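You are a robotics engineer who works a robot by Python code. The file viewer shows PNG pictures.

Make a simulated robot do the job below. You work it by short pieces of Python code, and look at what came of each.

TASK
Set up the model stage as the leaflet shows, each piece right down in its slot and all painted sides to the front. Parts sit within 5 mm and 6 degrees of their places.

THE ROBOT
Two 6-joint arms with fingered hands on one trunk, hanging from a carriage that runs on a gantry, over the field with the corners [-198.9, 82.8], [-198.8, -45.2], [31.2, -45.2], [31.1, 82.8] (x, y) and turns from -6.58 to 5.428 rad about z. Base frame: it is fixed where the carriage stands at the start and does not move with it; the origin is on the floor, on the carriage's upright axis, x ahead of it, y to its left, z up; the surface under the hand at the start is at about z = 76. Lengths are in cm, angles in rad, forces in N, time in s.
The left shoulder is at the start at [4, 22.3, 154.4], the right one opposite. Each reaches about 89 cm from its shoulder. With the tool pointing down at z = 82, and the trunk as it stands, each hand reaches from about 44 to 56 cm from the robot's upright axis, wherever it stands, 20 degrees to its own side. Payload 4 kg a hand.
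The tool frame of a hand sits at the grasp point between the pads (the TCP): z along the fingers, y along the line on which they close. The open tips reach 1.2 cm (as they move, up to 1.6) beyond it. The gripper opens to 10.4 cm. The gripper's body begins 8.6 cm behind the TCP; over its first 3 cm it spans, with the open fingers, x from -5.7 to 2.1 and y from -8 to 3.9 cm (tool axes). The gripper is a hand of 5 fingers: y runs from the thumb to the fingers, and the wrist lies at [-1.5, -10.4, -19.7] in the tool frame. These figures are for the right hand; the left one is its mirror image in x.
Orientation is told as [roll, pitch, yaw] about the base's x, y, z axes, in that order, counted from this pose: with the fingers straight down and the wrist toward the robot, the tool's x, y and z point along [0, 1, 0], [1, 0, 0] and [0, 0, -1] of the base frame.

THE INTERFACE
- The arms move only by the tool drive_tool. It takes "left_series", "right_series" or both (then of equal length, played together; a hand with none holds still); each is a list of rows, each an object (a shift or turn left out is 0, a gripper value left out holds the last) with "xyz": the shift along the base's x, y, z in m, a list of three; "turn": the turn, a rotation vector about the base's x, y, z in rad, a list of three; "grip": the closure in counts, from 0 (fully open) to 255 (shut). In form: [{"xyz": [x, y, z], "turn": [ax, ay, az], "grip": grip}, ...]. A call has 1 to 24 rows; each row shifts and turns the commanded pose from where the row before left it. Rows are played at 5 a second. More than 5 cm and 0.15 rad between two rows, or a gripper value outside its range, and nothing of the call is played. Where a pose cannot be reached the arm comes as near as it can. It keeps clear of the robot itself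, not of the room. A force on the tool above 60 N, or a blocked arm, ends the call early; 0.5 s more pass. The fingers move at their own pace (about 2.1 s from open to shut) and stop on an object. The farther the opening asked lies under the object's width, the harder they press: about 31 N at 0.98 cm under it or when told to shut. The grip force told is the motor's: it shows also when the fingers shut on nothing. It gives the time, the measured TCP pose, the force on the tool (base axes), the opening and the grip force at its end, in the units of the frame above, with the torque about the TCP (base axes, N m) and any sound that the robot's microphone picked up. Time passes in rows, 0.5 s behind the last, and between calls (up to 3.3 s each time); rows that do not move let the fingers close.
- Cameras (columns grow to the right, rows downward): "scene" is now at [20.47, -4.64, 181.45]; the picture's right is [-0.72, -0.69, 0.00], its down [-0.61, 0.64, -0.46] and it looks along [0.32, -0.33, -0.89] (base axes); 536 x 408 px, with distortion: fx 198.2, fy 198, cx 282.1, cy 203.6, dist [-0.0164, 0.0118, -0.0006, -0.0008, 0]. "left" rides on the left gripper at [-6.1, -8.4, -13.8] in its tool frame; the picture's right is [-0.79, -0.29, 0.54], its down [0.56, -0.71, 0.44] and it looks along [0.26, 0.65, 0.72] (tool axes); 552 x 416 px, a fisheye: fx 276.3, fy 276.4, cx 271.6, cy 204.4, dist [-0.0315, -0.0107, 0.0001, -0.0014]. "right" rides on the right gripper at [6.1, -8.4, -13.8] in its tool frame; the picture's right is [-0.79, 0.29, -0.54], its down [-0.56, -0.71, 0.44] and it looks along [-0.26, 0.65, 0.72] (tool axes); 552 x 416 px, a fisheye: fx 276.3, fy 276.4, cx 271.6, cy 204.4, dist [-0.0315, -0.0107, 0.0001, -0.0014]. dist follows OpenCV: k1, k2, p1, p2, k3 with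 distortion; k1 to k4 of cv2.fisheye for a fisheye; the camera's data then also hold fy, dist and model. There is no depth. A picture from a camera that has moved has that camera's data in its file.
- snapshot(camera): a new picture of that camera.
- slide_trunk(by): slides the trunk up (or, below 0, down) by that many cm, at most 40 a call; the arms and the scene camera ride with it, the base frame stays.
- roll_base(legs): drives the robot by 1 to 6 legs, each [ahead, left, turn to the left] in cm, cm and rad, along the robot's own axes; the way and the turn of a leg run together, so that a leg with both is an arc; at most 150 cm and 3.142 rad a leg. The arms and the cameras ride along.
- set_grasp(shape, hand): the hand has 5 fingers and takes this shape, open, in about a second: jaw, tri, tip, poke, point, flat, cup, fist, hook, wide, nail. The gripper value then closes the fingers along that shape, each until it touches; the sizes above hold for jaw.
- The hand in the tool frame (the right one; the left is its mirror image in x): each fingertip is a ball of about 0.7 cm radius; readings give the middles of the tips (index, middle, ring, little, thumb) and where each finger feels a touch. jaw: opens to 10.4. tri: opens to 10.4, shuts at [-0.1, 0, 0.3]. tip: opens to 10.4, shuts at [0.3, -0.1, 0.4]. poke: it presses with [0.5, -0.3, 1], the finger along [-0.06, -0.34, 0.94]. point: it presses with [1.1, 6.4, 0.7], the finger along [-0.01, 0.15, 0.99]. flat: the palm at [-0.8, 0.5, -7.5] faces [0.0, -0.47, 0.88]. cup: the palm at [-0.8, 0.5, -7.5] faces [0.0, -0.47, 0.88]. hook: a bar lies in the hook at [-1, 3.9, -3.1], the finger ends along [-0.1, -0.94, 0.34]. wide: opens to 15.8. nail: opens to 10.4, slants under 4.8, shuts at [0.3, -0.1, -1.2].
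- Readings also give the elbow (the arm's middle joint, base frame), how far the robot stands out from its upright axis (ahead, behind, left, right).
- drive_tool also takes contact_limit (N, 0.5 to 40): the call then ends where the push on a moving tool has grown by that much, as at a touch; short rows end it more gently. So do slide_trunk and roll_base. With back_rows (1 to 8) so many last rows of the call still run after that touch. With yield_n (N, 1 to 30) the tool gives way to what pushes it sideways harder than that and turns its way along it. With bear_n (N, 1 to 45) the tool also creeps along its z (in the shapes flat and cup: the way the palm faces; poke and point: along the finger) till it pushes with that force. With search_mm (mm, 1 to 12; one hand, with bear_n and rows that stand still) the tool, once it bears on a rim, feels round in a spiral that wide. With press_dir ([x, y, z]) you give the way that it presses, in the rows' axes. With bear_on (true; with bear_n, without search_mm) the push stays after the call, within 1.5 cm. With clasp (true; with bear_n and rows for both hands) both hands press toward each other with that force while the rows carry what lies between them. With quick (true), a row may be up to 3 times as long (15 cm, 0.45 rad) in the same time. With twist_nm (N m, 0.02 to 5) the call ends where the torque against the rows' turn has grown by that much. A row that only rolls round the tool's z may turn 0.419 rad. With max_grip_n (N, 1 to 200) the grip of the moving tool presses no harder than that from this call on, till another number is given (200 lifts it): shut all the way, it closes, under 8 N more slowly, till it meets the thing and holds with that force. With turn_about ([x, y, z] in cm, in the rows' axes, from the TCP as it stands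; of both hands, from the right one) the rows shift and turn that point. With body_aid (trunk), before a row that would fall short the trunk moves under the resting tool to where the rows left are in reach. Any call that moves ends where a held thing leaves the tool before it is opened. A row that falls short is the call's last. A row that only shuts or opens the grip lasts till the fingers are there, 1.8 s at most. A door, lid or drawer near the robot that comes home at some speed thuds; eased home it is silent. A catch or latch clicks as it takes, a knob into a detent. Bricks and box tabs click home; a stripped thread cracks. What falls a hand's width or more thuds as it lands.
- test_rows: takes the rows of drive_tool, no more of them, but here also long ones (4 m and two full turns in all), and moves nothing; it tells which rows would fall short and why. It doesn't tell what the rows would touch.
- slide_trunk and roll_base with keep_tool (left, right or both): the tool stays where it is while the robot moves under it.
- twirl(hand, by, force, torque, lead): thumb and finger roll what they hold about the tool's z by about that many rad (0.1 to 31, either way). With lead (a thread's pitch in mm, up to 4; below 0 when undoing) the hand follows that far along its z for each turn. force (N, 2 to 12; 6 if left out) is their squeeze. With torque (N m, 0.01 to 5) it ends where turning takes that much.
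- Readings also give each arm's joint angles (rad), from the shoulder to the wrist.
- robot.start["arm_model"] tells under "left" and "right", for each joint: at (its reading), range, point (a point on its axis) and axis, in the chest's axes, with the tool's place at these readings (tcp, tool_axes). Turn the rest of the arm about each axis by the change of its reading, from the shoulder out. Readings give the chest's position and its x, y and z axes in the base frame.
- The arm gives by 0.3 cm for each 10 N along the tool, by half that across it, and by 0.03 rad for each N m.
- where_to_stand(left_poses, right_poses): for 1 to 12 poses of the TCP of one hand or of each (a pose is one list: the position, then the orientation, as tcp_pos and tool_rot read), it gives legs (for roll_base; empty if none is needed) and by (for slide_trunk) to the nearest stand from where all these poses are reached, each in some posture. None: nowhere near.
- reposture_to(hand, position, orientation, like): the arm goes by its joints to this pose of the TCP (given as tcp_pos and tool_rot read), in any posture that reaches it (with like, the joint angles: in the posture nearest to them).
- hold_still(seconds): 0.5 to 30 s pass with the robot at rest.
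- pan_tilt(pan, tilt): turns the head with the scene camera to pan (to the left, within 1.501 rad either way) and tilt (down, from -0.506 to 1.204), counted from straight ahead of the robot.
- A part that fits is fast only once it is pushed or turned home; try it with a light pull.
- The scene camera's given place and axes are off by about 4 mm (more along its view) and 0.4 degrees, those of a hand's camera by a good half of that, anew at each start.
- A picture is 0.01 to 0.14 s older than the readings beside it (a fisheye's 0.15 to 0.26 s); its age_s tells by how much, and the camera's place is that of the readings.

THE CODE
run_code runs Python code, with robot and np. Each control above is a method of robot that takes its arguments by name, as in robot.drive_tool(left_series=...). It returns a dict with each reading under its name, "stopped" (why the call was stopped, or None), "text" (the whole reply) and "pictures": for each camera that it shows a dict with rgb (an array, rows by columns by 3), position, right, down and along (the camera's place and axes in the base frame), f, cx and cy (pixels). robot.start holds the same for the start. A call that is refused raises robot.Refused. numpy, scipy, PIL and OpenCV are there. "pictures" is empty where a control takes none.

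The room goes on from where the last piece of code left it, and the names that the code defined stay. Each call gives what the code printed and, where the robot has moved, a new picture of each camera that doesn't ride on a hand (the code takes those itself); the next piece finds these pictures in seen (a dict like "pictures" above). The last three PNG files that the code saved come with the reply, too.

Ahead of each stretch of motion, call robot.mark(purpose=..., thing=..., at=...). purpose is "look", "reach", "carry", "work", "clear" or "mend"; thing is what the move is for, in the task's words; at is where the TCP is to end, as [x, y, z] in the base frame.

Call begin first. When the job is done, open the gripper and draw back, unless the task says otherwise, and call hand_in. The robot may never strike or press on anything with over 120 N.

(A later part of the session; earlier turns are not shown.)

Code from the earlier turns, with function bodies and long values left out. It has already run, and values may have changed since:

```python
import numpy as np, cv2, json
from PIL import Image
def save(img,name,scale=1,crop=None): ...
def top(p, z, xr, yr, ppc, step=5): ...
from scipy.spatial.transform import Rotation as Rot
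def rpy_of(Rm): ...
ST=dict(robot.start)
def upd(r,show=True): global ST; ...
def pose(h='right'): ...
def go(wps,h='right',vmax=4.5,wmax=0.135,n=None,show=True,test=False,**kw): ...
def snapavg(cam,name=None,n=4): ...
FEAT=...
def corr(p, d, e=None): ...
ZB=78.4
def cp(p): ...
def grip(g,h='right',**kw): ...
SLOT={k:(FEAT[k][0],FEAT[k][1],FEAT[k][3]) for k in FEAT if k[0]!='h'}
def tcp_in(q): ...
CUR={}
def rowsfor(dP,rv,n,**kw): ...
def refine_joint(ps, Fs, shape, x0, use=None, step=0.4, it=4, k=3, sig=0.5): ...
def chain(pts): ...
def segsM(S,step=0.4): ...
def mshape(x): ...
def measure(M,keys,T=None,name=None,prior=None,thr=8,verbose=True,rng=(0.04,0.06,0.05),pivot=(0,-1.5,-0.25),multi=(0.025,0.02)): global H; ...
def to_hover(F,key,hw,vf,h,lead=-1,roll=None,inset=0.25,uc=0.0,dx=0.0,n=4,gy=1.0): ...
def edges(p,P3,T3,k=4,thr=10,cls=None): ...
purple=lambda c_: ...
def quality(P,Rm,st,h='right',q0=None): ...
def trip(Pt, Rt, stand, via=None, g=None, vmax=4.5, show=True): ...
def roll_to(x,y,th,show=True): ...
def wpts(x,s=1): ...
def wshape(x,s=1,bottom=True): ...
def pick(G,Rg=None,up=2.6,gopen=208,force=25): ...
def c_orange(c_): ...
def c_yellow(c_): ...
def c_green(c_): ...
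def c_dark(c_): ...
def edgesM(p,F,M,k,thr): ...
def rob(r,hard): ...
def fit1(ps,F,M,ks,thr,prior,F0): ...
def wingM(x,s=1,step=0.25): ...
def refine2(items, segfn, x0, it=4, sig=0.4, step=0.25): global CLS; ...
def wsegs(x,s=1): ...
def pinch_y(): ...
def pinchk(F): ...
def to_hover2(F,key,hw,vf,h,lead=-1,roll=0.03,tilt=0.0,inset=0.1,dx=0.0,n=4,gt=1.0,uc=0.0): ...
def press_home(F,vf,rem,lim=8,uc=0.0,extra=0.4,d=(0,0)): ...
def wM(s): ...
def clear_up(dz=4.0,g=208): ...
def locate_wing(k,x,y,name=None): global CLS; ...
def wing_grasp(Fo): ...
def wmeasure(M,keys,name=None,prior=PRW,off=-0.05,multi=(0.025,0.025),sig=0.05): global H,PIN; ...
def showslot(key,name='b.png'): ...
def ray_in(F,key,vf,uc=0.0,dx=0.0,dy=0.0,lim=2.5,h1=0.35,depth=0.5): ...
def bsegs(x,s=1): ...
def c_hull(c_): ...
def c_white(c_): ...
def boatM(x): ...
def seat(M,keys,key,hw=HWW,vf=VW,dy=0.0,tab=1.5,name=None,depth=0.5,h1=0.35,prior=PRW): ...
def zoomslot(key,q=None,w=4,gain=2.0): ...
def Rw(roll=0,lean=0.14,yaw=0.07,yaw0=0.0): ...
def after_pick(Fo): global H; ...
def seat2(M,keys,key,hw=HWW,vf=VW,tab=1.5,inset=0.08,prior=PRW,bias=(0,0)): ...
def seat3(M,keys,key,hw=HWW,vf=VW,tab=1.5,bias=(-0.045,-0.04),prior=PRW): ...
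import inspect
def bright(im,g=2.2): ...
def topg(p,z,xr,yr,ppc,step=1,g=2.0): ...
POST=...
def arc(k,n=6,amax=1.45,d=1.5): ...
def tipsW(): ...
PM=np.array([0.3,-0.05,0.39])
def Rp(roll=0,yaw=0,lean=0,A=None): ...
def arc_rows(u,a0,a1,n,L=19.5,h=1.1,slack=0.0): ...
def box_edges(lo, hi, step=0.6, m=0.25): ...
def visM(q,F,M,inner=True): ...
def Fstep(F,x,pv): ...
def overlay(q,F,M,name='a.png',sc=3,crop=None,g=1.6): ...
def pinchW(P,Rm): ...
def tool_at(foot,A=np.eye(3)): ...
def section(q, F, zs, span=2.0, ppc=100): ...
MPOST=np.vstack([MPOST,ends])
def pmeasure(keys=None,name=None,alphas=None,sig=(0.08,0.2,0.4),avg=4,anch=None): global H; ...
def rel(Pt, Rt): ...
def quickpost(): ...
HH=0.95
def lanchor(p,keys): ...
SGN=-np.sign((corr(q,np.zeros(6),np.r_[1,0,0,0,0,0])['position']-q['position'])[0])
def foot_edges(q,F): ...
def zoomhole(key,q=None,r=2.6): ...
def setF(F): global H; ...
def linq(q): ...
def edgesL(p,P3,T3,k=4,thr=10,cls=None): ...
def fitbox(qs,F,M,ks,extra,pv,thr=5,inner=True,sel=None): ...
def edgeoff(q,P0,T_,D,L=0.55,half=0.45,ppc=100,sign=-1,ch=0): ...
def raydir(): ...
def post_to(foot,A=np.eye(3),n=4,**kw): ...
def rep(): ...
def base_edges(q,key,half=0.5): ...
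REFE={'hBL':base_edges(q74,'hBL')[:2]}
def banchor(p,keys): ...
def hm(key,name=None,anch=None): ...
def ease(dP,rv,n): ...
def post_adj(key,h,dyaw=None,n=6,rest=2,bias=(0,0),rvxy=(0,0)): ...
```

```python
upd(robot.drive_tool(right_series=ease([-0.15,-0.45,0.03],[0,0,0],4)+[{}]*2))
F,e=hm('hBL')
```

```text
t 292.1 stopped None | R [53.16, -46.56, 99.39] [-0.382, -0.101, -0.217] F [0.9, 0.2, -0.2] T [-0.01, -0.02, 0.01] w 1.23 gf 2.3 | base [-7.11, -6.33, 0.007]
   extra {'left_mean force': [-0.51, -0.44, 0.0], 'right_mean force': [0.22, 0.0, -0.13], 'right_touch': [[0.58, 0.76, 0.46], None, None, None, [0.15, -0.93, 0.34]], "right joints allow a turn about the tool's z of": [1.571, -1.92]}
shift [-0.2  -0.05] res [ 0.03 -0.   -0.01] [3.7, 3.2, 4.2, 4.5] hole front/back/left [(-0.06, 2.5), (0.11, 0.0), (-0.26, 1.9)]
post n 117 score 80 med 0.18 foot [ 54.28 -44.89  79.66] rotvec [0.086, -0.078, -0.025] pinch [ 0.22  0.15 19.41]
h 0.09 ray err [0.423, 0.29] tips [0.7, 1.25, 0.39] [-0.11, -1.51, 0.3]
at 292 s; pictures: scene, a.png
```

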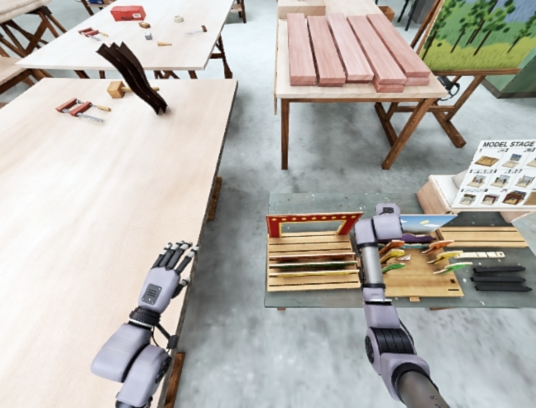

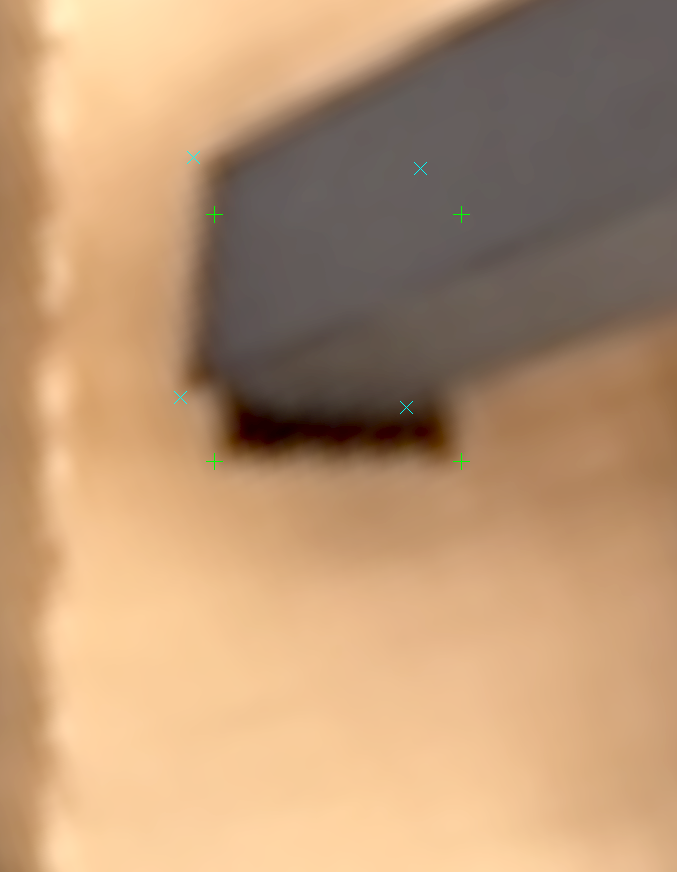

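```python
upd(robot.drive_tool(right_series=ease([-0.2,-0.2,0.05],[0,0,0],4)+[{}]*2))
F,e=hm('hBL')
```

```text
t 293.4 stopped None | R [52.79, -46.62, 99.35] [-0.382, -0.099, -0.217] F [0.6, 1.0, 0.3] T [0.0, -0.05, 0.01] w 1.22 gf 2.5 | base [-7.11, -6.33, 0.007]
   extra {'left_mean force': [-0.21, -0.08, 0.27], 'right_mean force': [-0.05, -0.02, -0.79], 'right_touch': [[0.56, 0.82, 0.4], None, None, None, [0.06, -0.86, 0.32]], "right joints allow a turn about the tool's z of": [1.571, -1.92]}
shift [-0.27  0.1 ] res [-0.01  0.01  0.  ] [4.5, 2.8, 3.4, 4.2] hole front/back/left [(-0.11, 1.4), (-0.01, 2.7), (-0.04, 2.3)]
post n 114 score 73 med 0.15 foot [ 53.68 -45.11  79.57] rotvec [0.074, -0.065, 0.015] pinch [ 0.08  0.23 19.44]
h 0.0 ray err [-0.201, 0.104] tips [0.7, 1.25, 0.39] [-0.11, -1.51, 0.3]
at 293 s; pictures: scene, a.png
```

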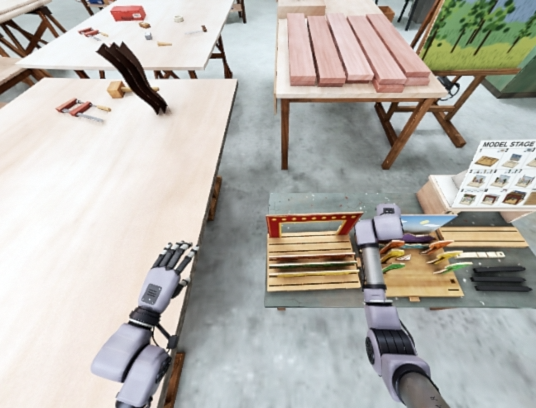

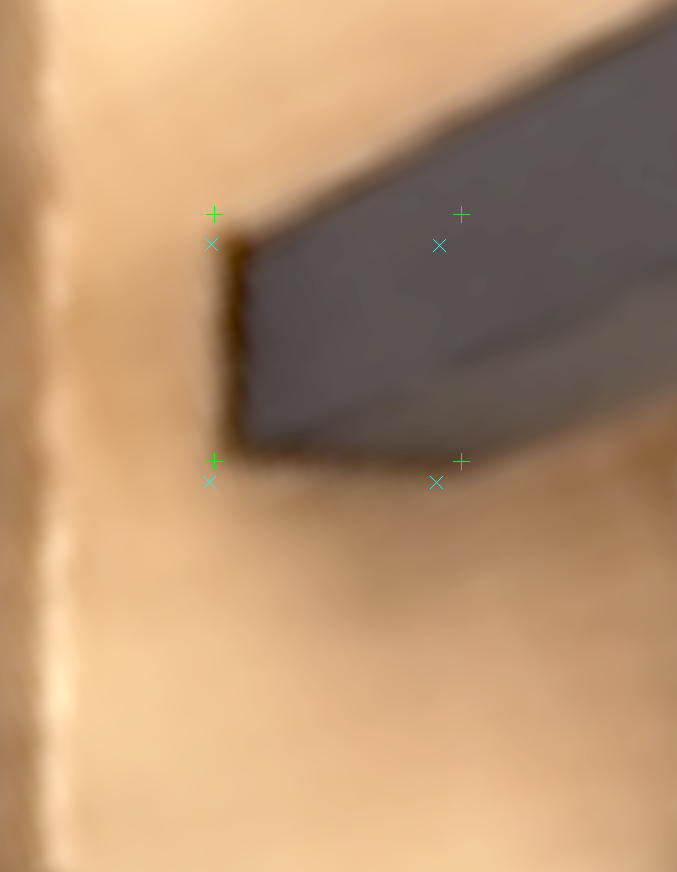

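```python
upd(robot.drive_tool(right_series=rowsfor([0.1,0.1,-0.35],[0,0,0],3)+rowsfor([0.4,0.45,-0.35],[0,0,0],3),contact_limit=2))
F,e=hm('hBL')
```

```text
t 295.0 stopped None | R [53.41, -46.12, 98.75] [-0.382, -0.101, -0.215] F [0.1, 0.0, -0.1] T [-0.02, 0.01, -0.01] w 1.23 gf 2.4 | base [-7.11, -6.33, 0.007]
   extra {'right_touch': [[0.58, 0.73, 0.38], None, None, None, [0.09, -0.88, 0.26]], "right joints allow a turn about the tool's z of": [1.571, -1.745]}
shift [-0.17 -0.23] res [ 0.04 -0.   -0.  ] [3.4, 3.5, 3.5, 4.2] hole front/back/left [(-0.06, 2.0), (-0.15, 1.9), (-0.03, 2.5)]
post n 114 score 75 med 0.17 foot [ 53.93 -45.32  79.  ] rotvec [0.059, -0.051, 0.026] pinch [ 0.29  0.28 19.38]
h -0.57 ray err [-0.104, 0.119] tips [0.7, 1.25, 0.39] [-0.11, -1.51, 0.3]
at 295 s; pictures: scene, a.png
```

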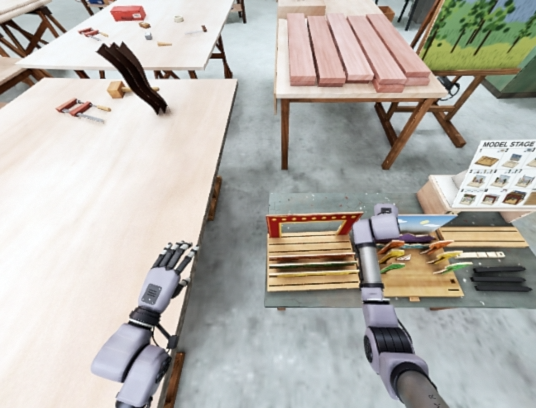

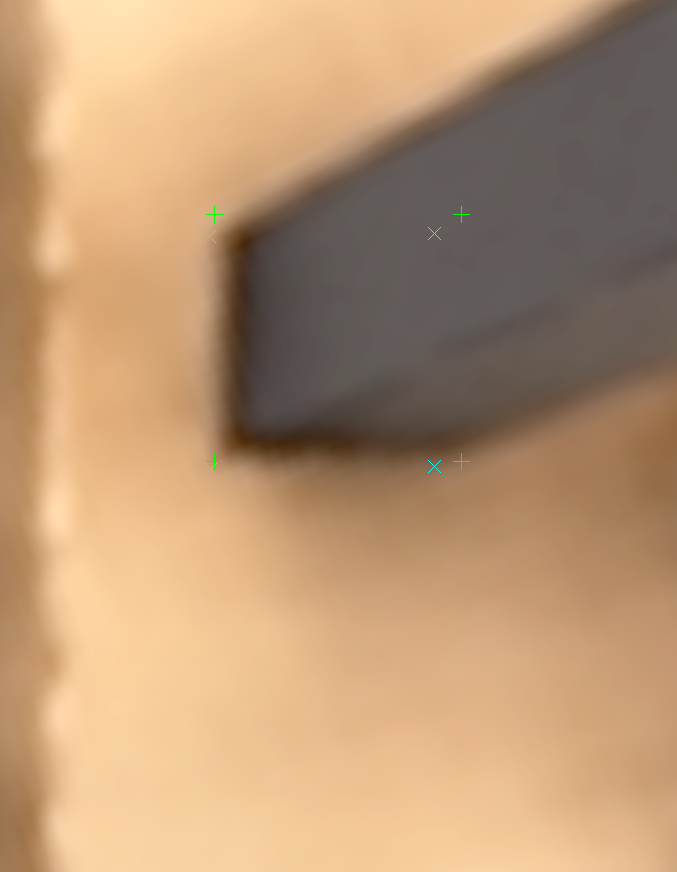

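```python
upd(robot.drive_tool(right_series=rowsfor([0.9,1.05,-0.4],[0,0,0],3)+rowsfor([0,0,-1.7],[0,0,0],8),contact_limit=2.5))
F,e=hm('hBL');overlay(CUR['q'],F,MPOST,'b.png',sc=2)
```

```text
t 298.0 stopped stopped in row 11 (right hand): the force on the tool changed by as much as was asked; the commanded pose now lies on the row's line, as far along as the tool got | R [54.27, -45.25, 96.7] [-0.382, -0.099, -0.215] F [0.0, 0.0, 1.1] T [-0.02, 0.0, -0.04] w 1.23 gf 2.5 | base [-7.11, -6.33, 0.007]
   extra {'right_touch': [[0.46, 0.8, 0.48], None, None, None, [0.08, -0.89, 0.43]], "right joints allow a turn about the tool's z of": [1.396, -1.745], 'stopped in row 11 (right hand)': "the force on the tool changed by as much as was asked; the commanded pose now lies on the row's line, as far along as the tool got"}
shift [-0.12 -0.15] res [ 0.01 -0.   -0.01] [3.9, 4.2, 5.0, 5.0] hole front/back/left [(-0.07, 2.2), (-0.14, 2.6), (-0.02, 2.8)]
post n 108 score 74 med 0.13 foot [ 53.63 -44.86  76.91] rotvec [0.029, 0.019, 0.039] pinch [ 0.12  0.18 19.4 ]
h -2.66 ray err [-0.83, 1.455] tips [0.7, 1.25, 0.39] [-0.11, -1.51, 0.3]
at 298 s; pictures: scene, a.png, b.png
```

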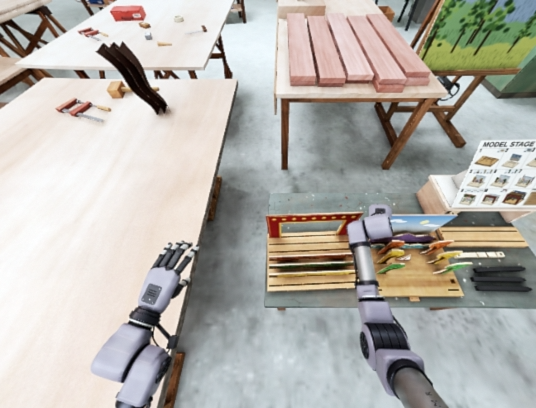

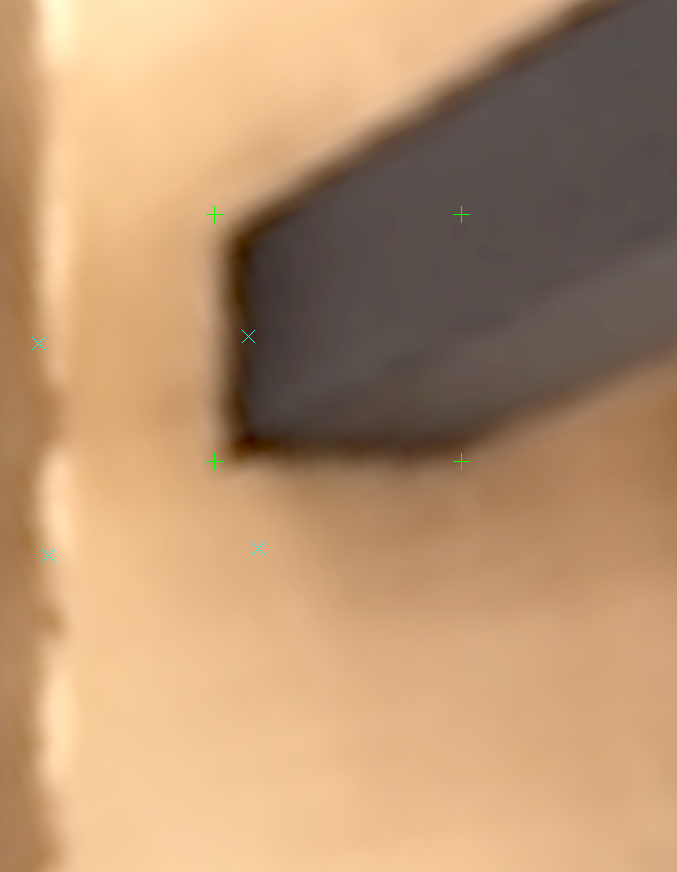

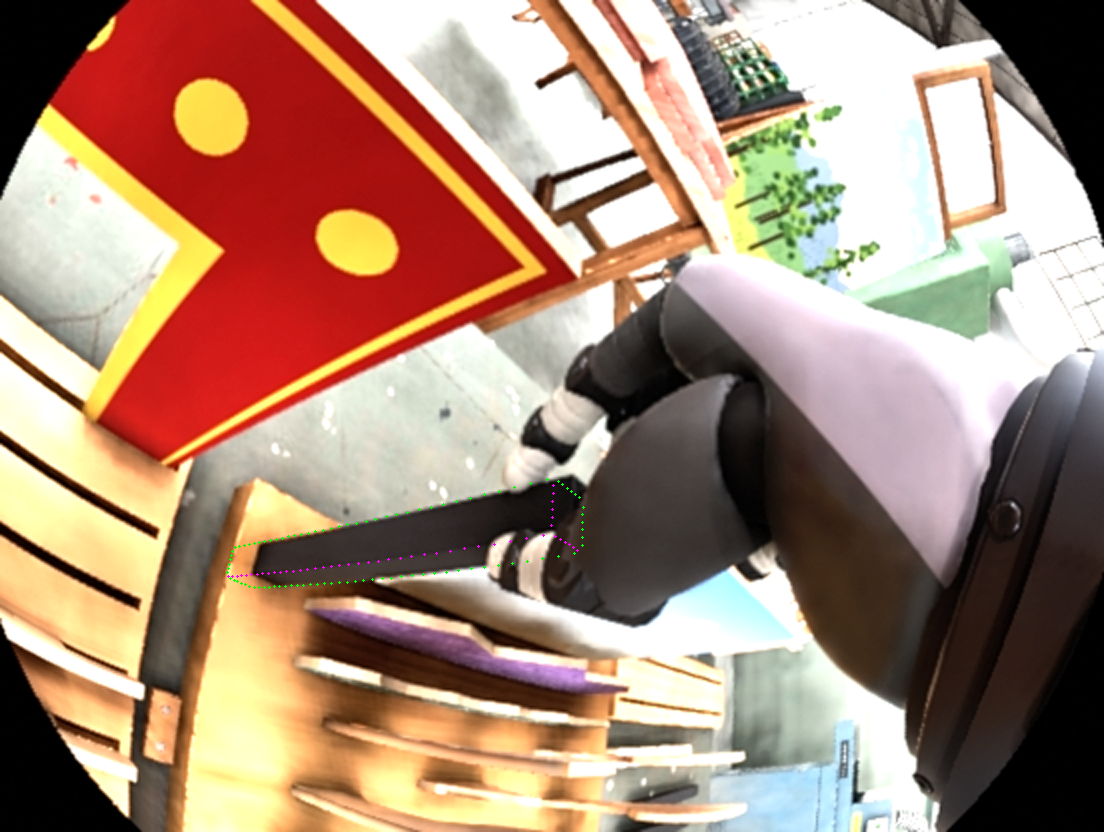

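```python
def lieF(f,t):
    f=np.r_[f,77.3];u=np.r_[t,77.3]-f;u/=np.linalg.norm(u);Y=np.array([0,0,1.]);return (f,np.c_[np.cross(Y,u),Y,u])
def fit_lying(k,name=None):
    p=snapavg('right',name,3);q=cp(p);F0=lieF(*POST[k])
    extra=lambda G_:np.r_[(G_[0][2]-77.3)/0.1,G_[1][2,0]/0.01,G_[1][2,2]/0.005,(G_[0]-F0[0])[:2]/1.0]
    st_=[(F0[0]+[dx,dy,0],Rot.from_euler('z',a).as_matrix()@F0[1]) for dx in(-.3,0,.3) for dy in(-.3,.3) for a in(0,0.025,-0.025)]
    b_=max((fitbox([q],G_,MPOST,(5,3,2,2),extra,np.array([0,0,10.]),thr=2.5) for G_ in st_),key=lambda o:o[1]);F=b_[0]
    print('lying n',b_[3],'score',round(b_[1]),'foot',F[0],'shoulder',F[0]+F[1][:,2]*21)
    overlay(q,F,MPOST,sc=2);return F
P,Rm=pose()
robot.mark(purpose='clear',thing='first black post',at=(P+[0,0,5]).round(1).tolist())
Rg=Rp(-0.2,0.0)
upd(robot.drive_tool(right_series=[{'xyz':[0,0,0.001],'grip':194},{},{}]+rowsfor([0,0,5.0],[0,0,0],2)+rowsfor([-6,0.5,1.0],[0,0,0],2)))
robot.mark(purpose='reach',thing='second black post',at=[31.2,-111.3,78])
roll_to(-4.0,-44.55,0)
wps=[(np.array([40,-97,94.0]),Rg),(np.array([31.2,-111.3,81.5]),Rg)]
go(wps,test=True)
```

```text
t 299.9 stopped None | R [48.04, -44.73, 102.87] [-0.382, -0.102, -0.217] F [0.1, -0.1, -0.7] T [0.02, 0.0, -0.02] w 2.21 gf 0.0 | base [-7.11, -6.33, 0.007]
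   extra {"right joints allow a turn about the tool's z of": [2.618, -2.094]}
t 302.6 stopped None | R [51.01, -83.47, 102.75] [-0.382, -0.102, -0.225] F [-0.3, 0.4, 0.4] T [0.0, 0.03, 0.0] w 2.21 gf 0.0 | base [-4.08, -44.69, -0.004]
10 every row is in reach
right fingertips at the last pose, as now bent (base frame): [[33.2, -111.1, 81.0], [30.6, -111.3, 86.4], [29.9, -112.6, 87.3], [29.3, -114.0, 88.3], [29.2, -111.0, 81.1]]
at 303 s; pictures: scene
```

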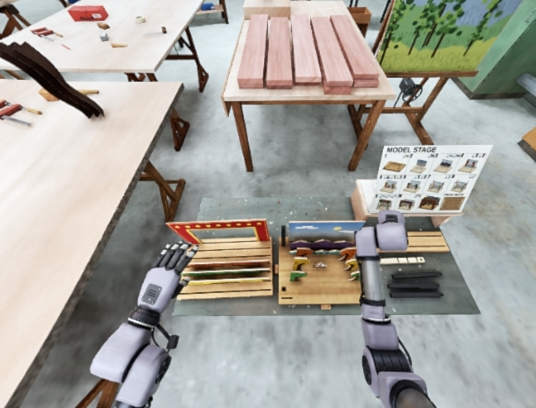

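```python
p=snapavg('right','R76',5);q=lanchor(p,['hBR']);REFE['hBR']=base_edges(q,'hBR')[:2];print(base_edges(q,'hBR'))
Image.fromarray(top(q,ZB,(48,60),(-86,-74),70,1)).save('b.png');save(p['rgb'],'c.png',2)
wps=[(np.array([40,-97,94.0]),Rg),(np.array([31.2,-111.3,80.8]),Rg)]
go(wps)
FL=fit_lying(2,'R77')
```

```text
hole shift [-0.23 -0.  ] last -0.0 0.002 g 2.3 1.6 size x 1.89
(array([0.1 , 0.12, 0.12]), np.float64(0.027815178721605365), [4.5, 3.5, 4.0, 3.6])
t 305.7 stopped None | R [31.44, -111.29, 80.72] [-0.193, -0.058, -0.169] F [0.3, 0.6, -0.1] T [-0.02, 0.03, 0.0] w 2.21 gf 0.1 | base [-4.08, -44.73, -0.004]
   extra {"right joints allow a turn about the tool's z of": [0.0, 0.0]}
lying n 101 score 78 foot [ 31.6  -91.92  76.94] shoulder [  31.69 -112.92   76.85]
at 306 s; pictures: scene, b.png, c.png, a.png
```

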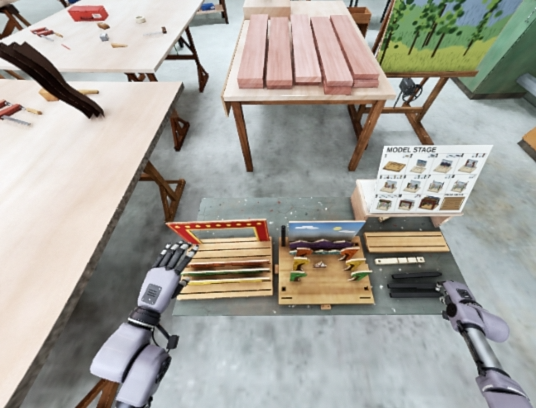

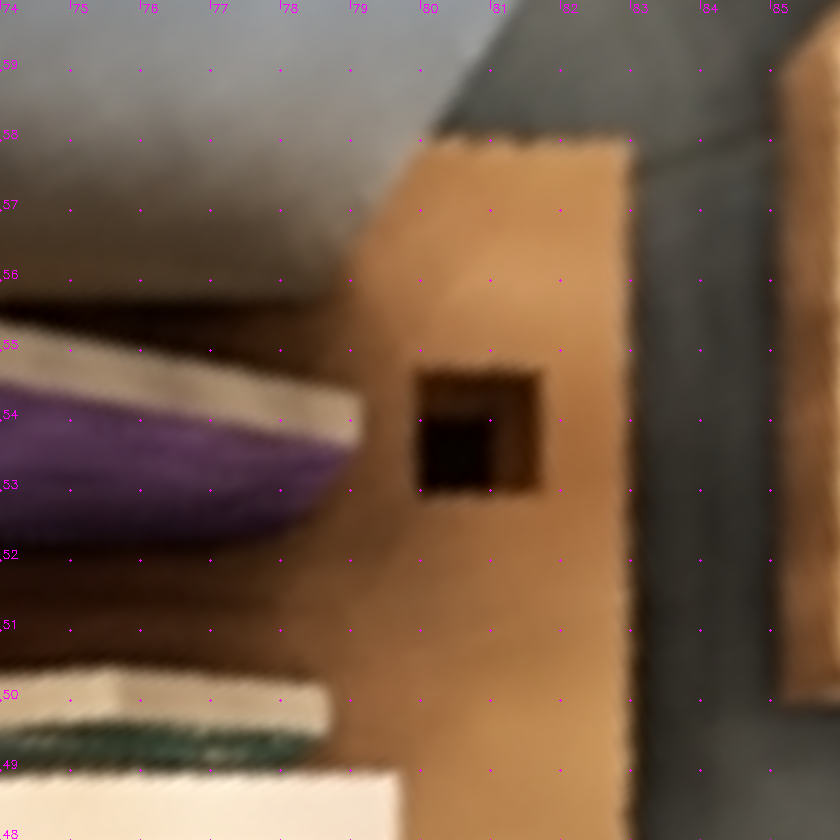

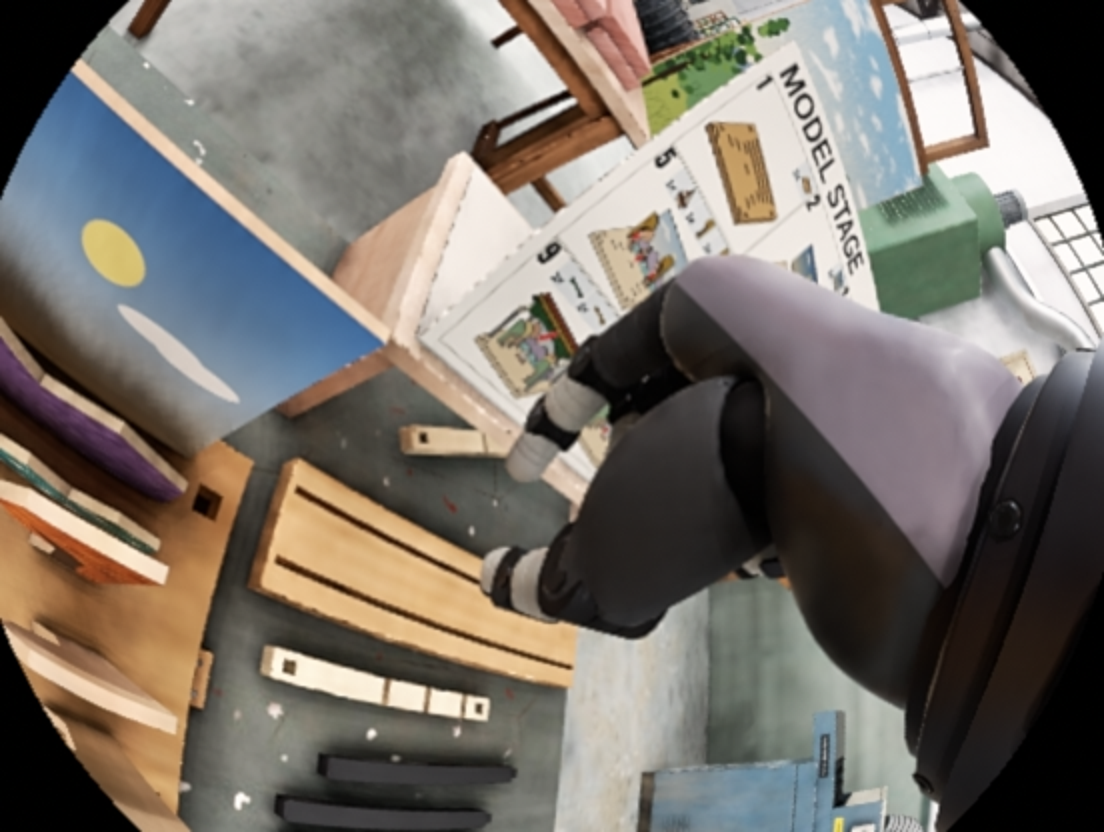

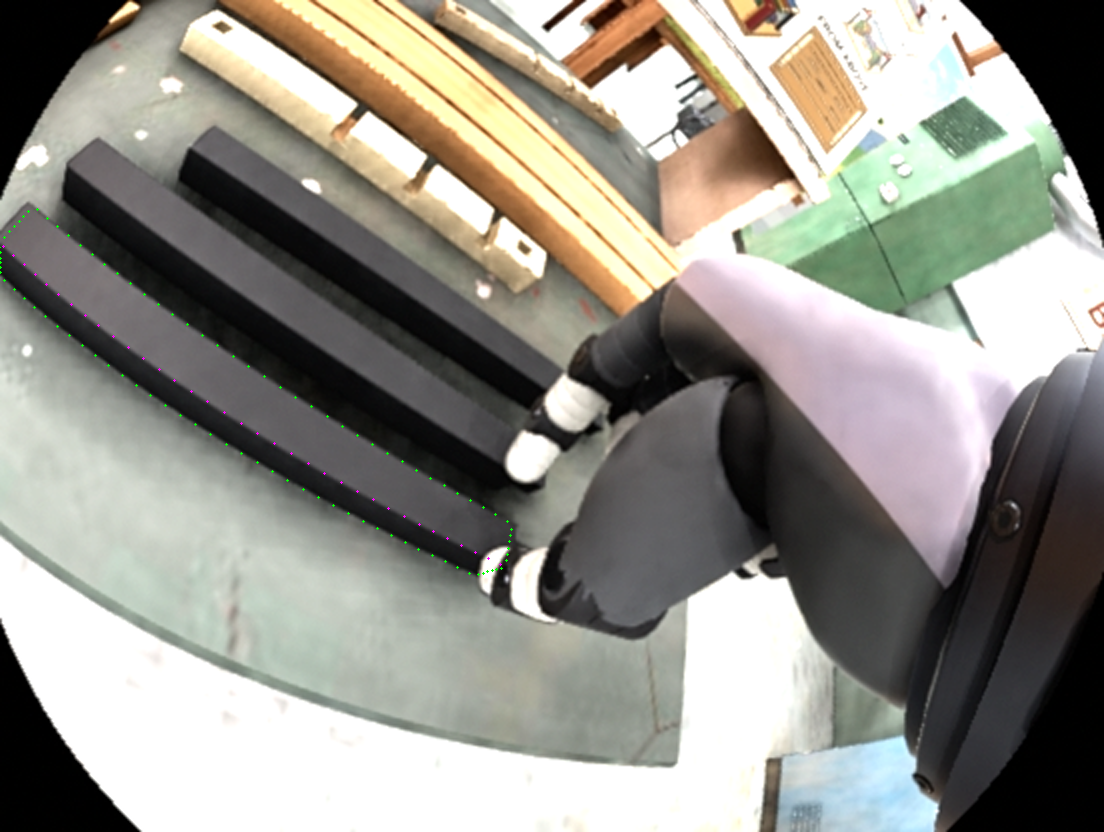

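```python
def post_pinch(FL,roll=-0.2,d=1.5,dz=0.3,zmin=77.2):
    u=FL[1][:,2];yaw=np.arctan2(u[0],-u[1]);Rg=Rp(roll,yaw);m=FL[0]+u*(21-d)+[0,0,dz]
    if m[2]<zmin: m=m+np.array([-0.5,0.3,1])*(zmin-m[2])
    G=m-Rg@PM+[0.05,0,0];print('pinch at',m)
    r=go([(G+[0,0,1.6],Rg),(G,Rg)],n=5,contact_limit=3)
    if r['stopped']: return r
    r=grip(255,max_grip_n=2.5);print(ST['right_fingertips'][0],ST['right_fingertips'][4],ST.get('right_touch'));return r
def erect_rows(u,L=19.5,h=1.2,n=14,press=0.15,a1=1.585,droll=0.0):
    s_=np.arange(n+1)/n;A_=a1*(0.35*s_+0.65*(1-np.cos(np.pi*s_))/2);P,Rm=pose();r0=Rm@PM
    f=lambda a:np.r_[u*(L*np.cos(a)-h*np.sin(a)),L*np.sin(a)+h*np.cos(a)-press*np.clip((a-0.9)/0.4,0,1)]-Rot.from_rotvec([droll*a/a1,0,0]).apply(r0)
    return [{'xyz':((f(A_[i+1])-f(A_[i]))/100).tolist(),'turn':[droll*(A_[i+1]-A_[i])/a1,0,0]} for i in range(n)]
r=post_pinch(FL)
if not r['stopped']:
    rows=erect_rows(FL[1][:2,2],droll=0.12);print(robot.test_rows(right_series=rows)['text'])
```

```text
pinch at [  31.66 -111.4    77.2 ]
t 307.4 stopped None | R [31.5, -111.68, 77.65] [-0.192, -0.07, -0.168] F [0.3, -0.2, -0.6] T [-0.03, -0.02, 0.01] w 2.21 gf 0.0 | base [-4.08, -44.73, -0.004]
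   extra {"right joints allow a turn about the tool's z of": [0.0, 0.0]}
t 308.5 stopped None | R [31.47, -111.68, 77.64] [-0.192, -0.068, -0.169] F [0.1, 1.2, -0.1] T [-0.01, 0.0, -0.01] w 1.34 gf 3.0 | base [-4.08, -44.73, -0.004]
   extra {'left_mean force': [-0.41, 0.0, -0.23], 'right_mean force': [0.02, 0.39, 0.19], 'right_touch': [[0.55, 0.73, 0.28], None, None, None, [0.12, -0.86, 0.36]], "right joints allow a turn about the tool's z of": [0.0, 0.0]}
[0.77, 1.31, 0.34] [0.04, -1.51, 0.22] [[0.55, 0.73, 0.28], None, None, None, [0.12, -0.86, 0.36]]
every row is in reach
right fingertips at the last pose, as now bent (base frame): [[32.8, -90.3, 95.4], [30.7, -91.2, 100.9], [30.0, -92.7, 101.8], [29.5, -94.1, 102.5], [29.9, -90.5, 95.4]]
at 309 s; pictures: scene
```

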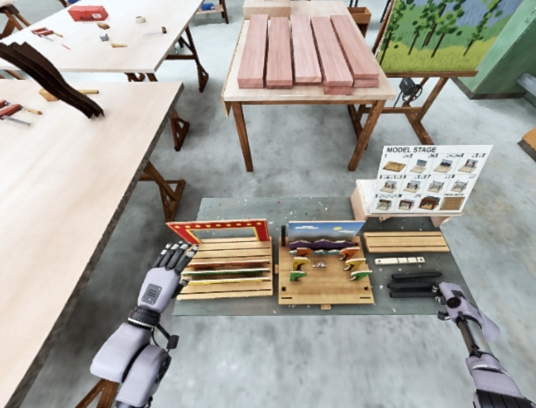

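```python
robot.mark(purpose='carry',thing='second black post to the back right hole',at=[53.8,-80.8,100])
upd(robot.drive_tool(right_series=rows))
TOUCH=[];PP=np.array([0.1,0.25,19.5])
F=pmeasure(None,'R78',alphas=np.arange(1.35,1.65,0.04),sig=(0.15,0.3,0.3));overlay(CUR['q'],F,MPOST,sc=2)
```

```text
t 311.8 stopped None | R [31.45, -90.62, 95.78] [-0.076, -0.047, -0.173] F [-0.6, -0.8, -0.9] T [-0.02, -0.01, 0.03] w 1.36 gf 2.6 | base [-4.08, -44.73, -0.004]
   extra {'right_touch': [[0.63, 0.88, 0.41], [-1.1, 0.62, -2.59], None, None, [0.1, -0.89, 0.26]], "right joints allow a turn about the tool's z of": [1.92, -2.269]}
post n 85 score 54 med 0.15 foot [ 31.66 -84.76  77.26] rotvec [0.291, -0.044, 0.143] pinch [ 0.2  -0.02 19.01]
at 312 s; pictures: scene, a.png
```

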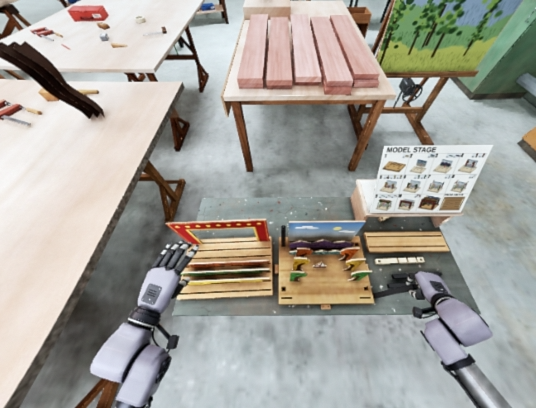

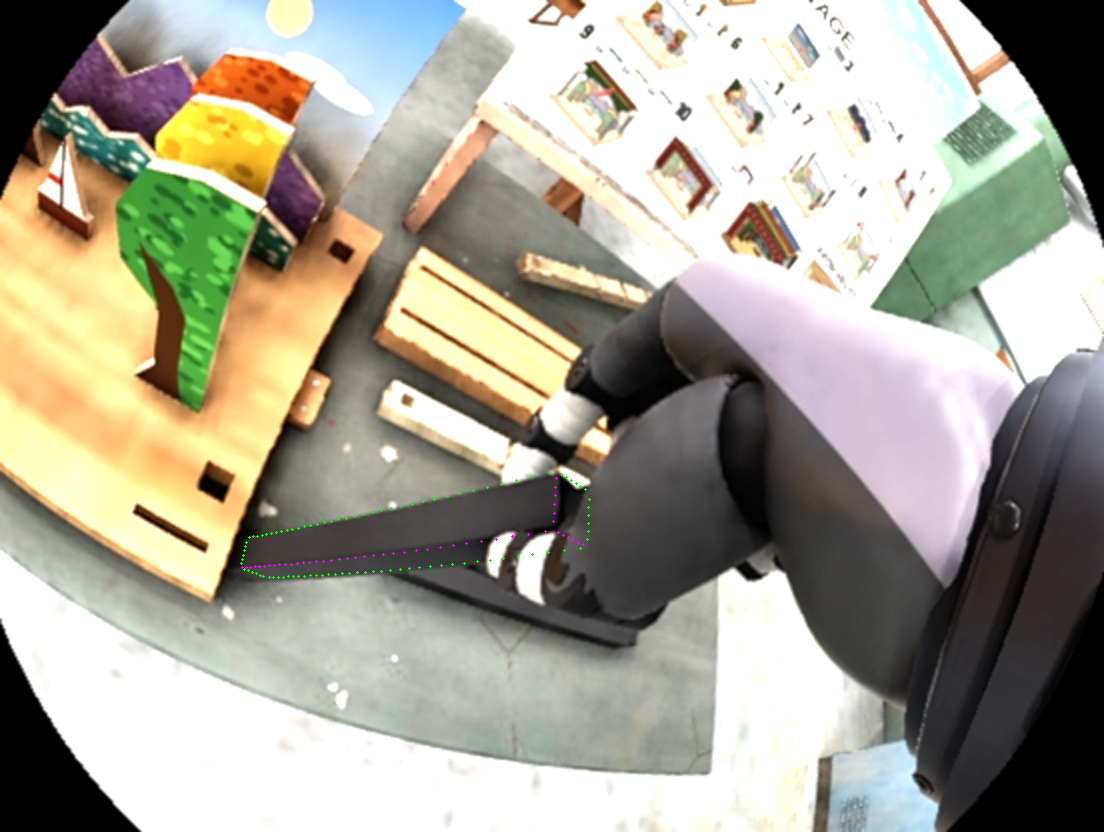

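```python
robot.mark(purpose='carry',thing='second black post to the front left hole',at=[33.9,-45.2,100])
P,Rm=pose()
At=Rot.from_rotvec([0.03,0,0]).as_matrix()
w1=tool_at([31.8,-87.5,80.0],Rot.from_rotvec([0.16,-0.02,0.07]).as_matrix());w2=tool_at([33.2,-82.3,81.6],At)
print(w1[0],w2[0],rpy_of(w2[1]))
go([w1,w2],test=True)
print(quality(*tool_at([33.86,-45.2,79.6],At),[-7.2,-6.3,143.4,0]),quality(*tool_at([33.86,-45.2,77],At),[-7.2,-6.3,143.4,0]))
```

```text
[ 31.73 -90.89  99.13] [ 33.38 -83.18 101.  ] [-0.34 -0.06 -0.3 ]
4 every row is in reach
right fingertips at the last pose, as now bent (base frame): [[34.7, -83.2, 100.5], [32.9, -82.4, 106.1], [32.1, -83.4, 107.4], [31.5, -84.6, 108.5], [31.9, -82.9, 100.6]]
(np.float64(2.590575113143676), array([-0.16,  0.15,  0.  ,  2.  , -0.38, -1.25,  0.28])) (np.float64(2.703279207904299), array([-0.18,  0.14,  0.  ,  1.92, -0.4 , -1.17,  0.31]))
at 312 s; pictures: scene
```

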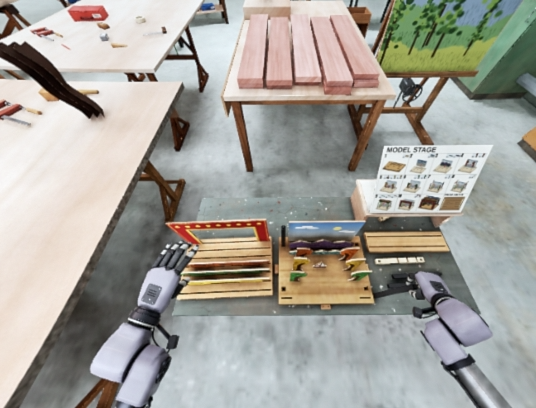

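```python
At=Rot.from_rotvec([0.03,0,0.06]).as_matrix();w2=tool_at([33.2,-82.3,81.6],At)
r=go([w1,w2],n=8)
roll_to(-7.2,-6.8,0)
upd(robot.hold_still(seconds=0.8),False)
TOUCH=[]
F=pmeasure(['hFL'],'R79',alphas=np.arange(1.45,1.65,0.03),sig=(0.15,0.3,0.3),anch=lanchor);overlay(CUR['q'],F,MPOST,sc=2)
print(base_edges(CUR['q'],'hFL'),ST['right_touch'],ST['right_fingertips'])
Image.fromarray(top(CUR['q'],ZB,(26,38),(-52,-40),70,1)).save('b.png')
```

```text
t 313.9 stopped None | R [33.37, -83.2, 101.0] [-0.341, -0.061, -0.24] F [-0.4, 0.0, 0.3] T [-0.02, -0.01, 0.02] w 1.36 gf 2.8 | base [-4.08, -44.73, -0.004]
   extra {'right_touch': [[0.56, 0.79, 0.34], None, None, None, [0.17, -0.9, 0.25]], "right joints allow a turn about the tool's z of": [1.92, -1.92]}
t 316.5 stopped None | R [30.31, -45.03, 101.12] [-0.34, -0.062, -0.236] F [0.5, 0.5, -0.4] T [-0.02, -0.01, 0.02] w 1.36 gf 2.4 | base [-6.93, -6.94, -0.003]
   extra {'right_touch': [[0.57, 0.85, 0.44], None, None, None, [0.09, -0.94, 0.29]]}
hole shift [-0.14 -0.03] last 0.002 0.006 g 4.4 4.7 size x 1.88
post n 118 score 90 med 0.12 foot [ 29.47 -42.97  81.55] rotvec [0.106, 0.046, -0.093] pinch [-0.11  0.3  19.26]
(array([-0.57, -0.06, -0.05]), np.float64(0.008646503005569807), [0.5, 3.7, 3.7, 3.1]) [[0.57, 0.81, 0.41], None, None, None, [0.08, -0.89, 0.23]] [[0.77, 1.31, 0.34], [-0.98, -0.28, -5.13], [-2.66, -0.73, -5.82], [-4.18, -0.85, -6.51], [0.04, -1.51, 0.22]]
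at 317 s; pictures: scene, a.png, b.png
```

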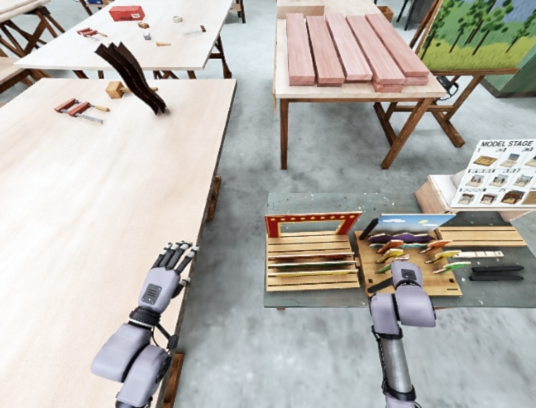

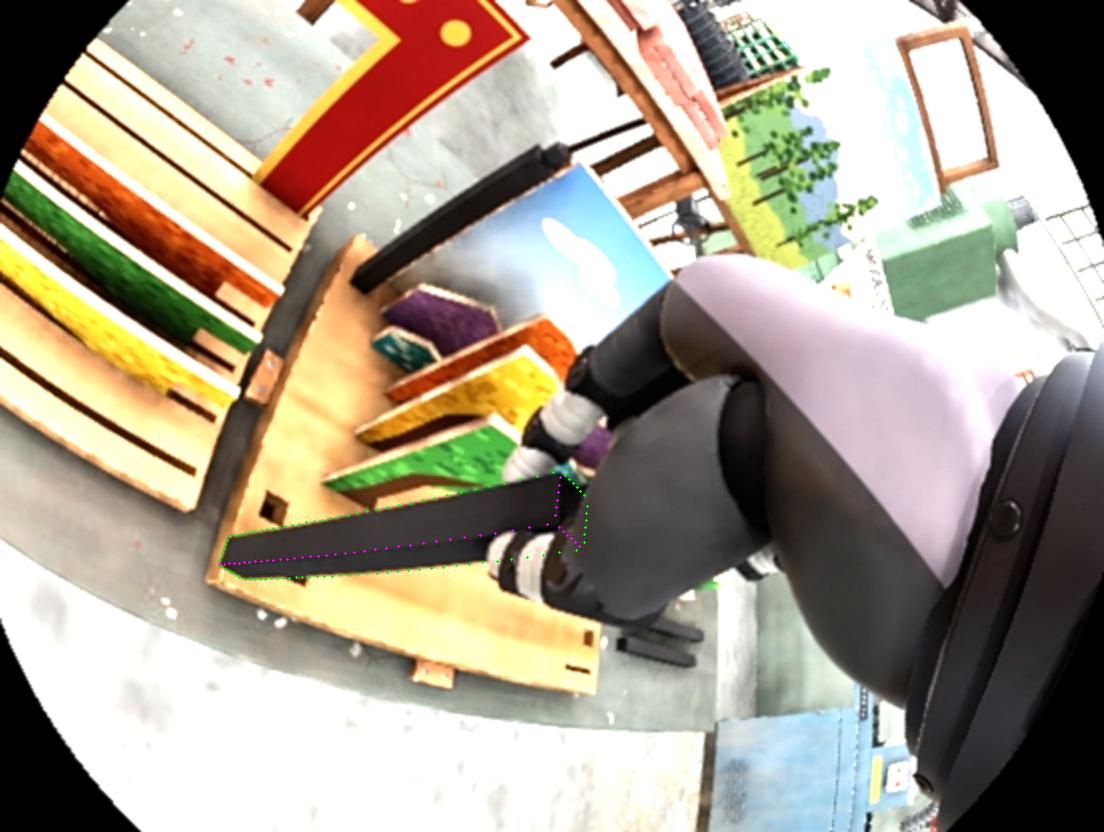

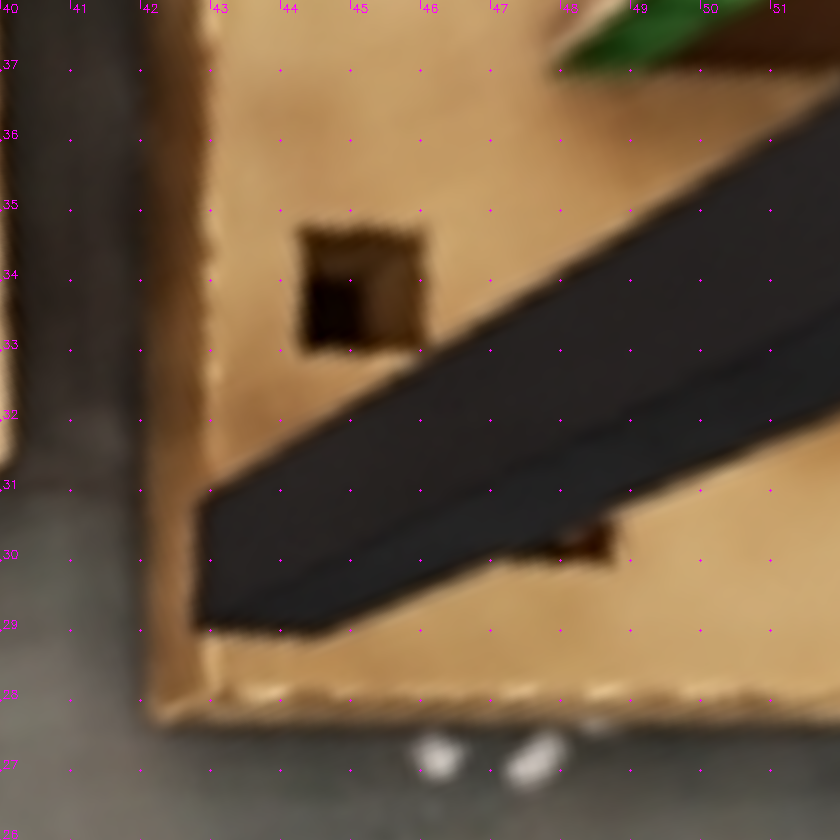

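```python
REFE['hFL']=(np.array([-0.055]*3),0.0)
def fanchor(p,keys):
    key=keys[0];q=cp(p);x,y=FEAT[key][:2];d=np.zeros(3);sy=1 if key[2]=='L' else -1;sx_,sy_,L=SLOT['p'+key[2]]
    sh=lambda d:corr(q,np.zeros(6),np.r_[d,0,0,0])
    for half in(0.45,0.25):
        q1=sh(d)
        f_=edgeoff(q1,[sx_-0.35,sy_,ZB],[0,1,0],[1,0,0],1.5,half);b_=edgeoff(q1,[sx_+0.35,sy_,ZB],[0,1,0],[-1,0,0],1.5,half)
        l_=edgeoff(q1,[sx_,sy_+L/2,ZB],[1,0,0],[0,-1,0],0.15,half);r_=edgeoff(q1,[sx_,sy_-L/2,ZB],[1,0,0],[0,1,0],0.15,half)
        ey,ex,g=base_edges(q1,key,half);ey=ey-REFE[key][0];y1=-sy*np.median(ey);y2=(r_[0]-l_[0])/2
        d=d+SGN*np.array([(f_[0]-b_[0])/2,(y1+y2)/2,0])
    q1=sh(d)
    e=[edgeoff(q1,[x-HH,y+0.6,ZB],[0,1,0],[1,0,0],0.2,.25),edgeoff(q1,[x+HH,y+0.6,ZB],[0,1,0],[-1,0,0],0.2,.25),edgeoff(q1,[x,y+HH,ZB],[1,0,0],[0,-1,0],0.6,.25)]
    print('shift',d[:2].round(2),'y by edge/slot',round(y1,2),round(y2,2),'slot w',round(0.7-f_[0]-b_[0],2),'hole front/back/left',[(round(float(a),2),round(float(b_),1)) for a,b_ in e])
    return q1
PP=np.array([0.0,0.25,19.45])
robot.mark(purpose='work',thing='second black post into the front left hole',at=[33.9,-45.3,97.0])
F=CUR['F'];m=F[0]+F[1]@np.array([0,0.3,19.26]);rv=np.array([0,-0.05,0.055])
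mt=np.r_[FEAT['hFL'][:2],ZB+0.75]+Rot.from_rotvec([0.07,-0.005,0]).apply(PP)
upd(robot.drive_tool(right_series=ease(mt+Rot.from_rotvec(rv).apply(CUR['P']-m)-CUR['P'],rv,11)+[{}]*3))
F,e=hm('hFL','R80',fanchor)
```

```text
t 321.0 stopped None | R [33.72, -46.65, 100.1] [-0.329, -0.106, -0.185] F [0.6, 0.5, -1.8] T [0.01, 0.01, 0.0] w 1.36 gf 2.6 | base [-6.93, -6.89, -0.003]
   extra {'left_mean force': [0.02, 0.26, 0.07], 'right_mean force': [0.01, 0.07, -0.55], 'right_touch': [[0.64, 0.77, 0.31], None, None, None, [0.13, -0.85, 0.33]], "right joints allow a turn about the tool's z of": [2.094, -1.92]}
shift [-0.09  0.11] y by edge/slot -0.01 0.0 slot w 0.69 hole front/back/left [(0.04, 2.4), (-0.34, 0.1), (-0.27, 3.1)]
post n 119 score 85 med 0.13 foot [ 33.78 -44.61  80.31] rotvec [0.097, 0.0, -0.054] pinch [-0.12  0.24 19.45]
h 0.75 ray err [0.105, 0.34] tips [0.77, 1.31, 0.34] [0.04, -1.51, 0.22]
at 321 s; pictures: scene, a.png
```

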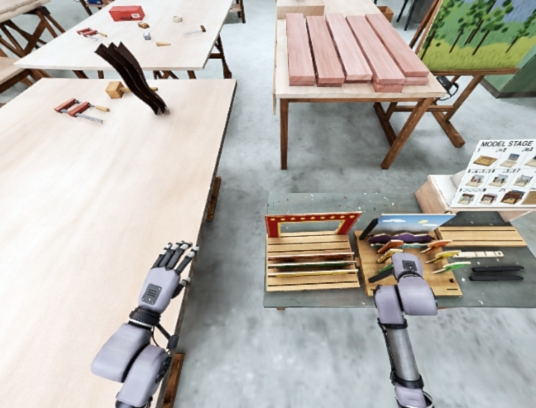

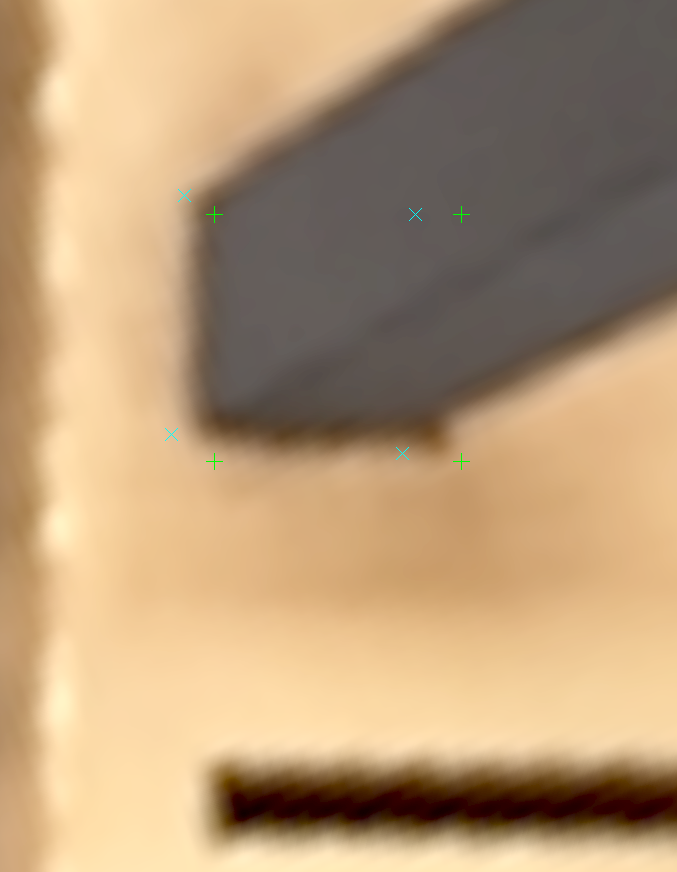

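```python
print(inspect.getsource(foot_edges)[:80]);_=foot_edges(CUR['q'],CUR['F'])
post_adj('hFL',0.45,0.015,n=8,rest=2,bias=(-0.02,0.02),rvxy=(0,0.045))
F,e=hm('hFL','R81',fanchor);_=foot_edges(CUR['q'],F)
```

```text
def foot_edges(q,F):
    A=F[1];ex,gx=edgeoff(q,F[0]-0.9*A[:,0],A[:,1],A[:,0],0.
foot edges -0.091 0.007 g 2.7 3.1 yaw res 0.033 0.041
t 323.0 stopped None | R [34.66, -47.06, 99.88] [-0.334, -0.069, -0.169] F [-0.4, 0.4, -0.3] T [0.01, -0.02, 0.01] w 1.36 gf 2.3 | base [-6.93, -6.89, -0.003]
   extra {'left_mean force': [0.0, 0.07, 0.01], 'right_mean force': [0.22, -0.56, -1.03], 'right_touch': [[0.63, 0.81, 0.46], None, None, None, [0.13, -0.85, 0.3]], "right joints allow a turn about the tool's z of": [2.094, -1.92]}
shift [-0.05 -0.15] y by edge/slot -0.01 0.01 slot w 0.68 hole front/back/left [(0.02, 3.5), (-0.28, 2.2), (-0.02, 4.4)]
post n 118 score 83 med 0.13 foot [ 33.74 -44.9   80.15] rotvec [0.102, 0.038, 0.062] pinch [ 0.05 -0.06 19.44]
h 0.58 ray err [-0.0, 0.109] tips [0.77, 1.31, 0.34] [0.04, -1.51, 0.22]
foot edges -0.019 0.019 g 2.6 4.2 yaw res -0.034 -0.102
at 323 s; pictures: scene, a.png
```

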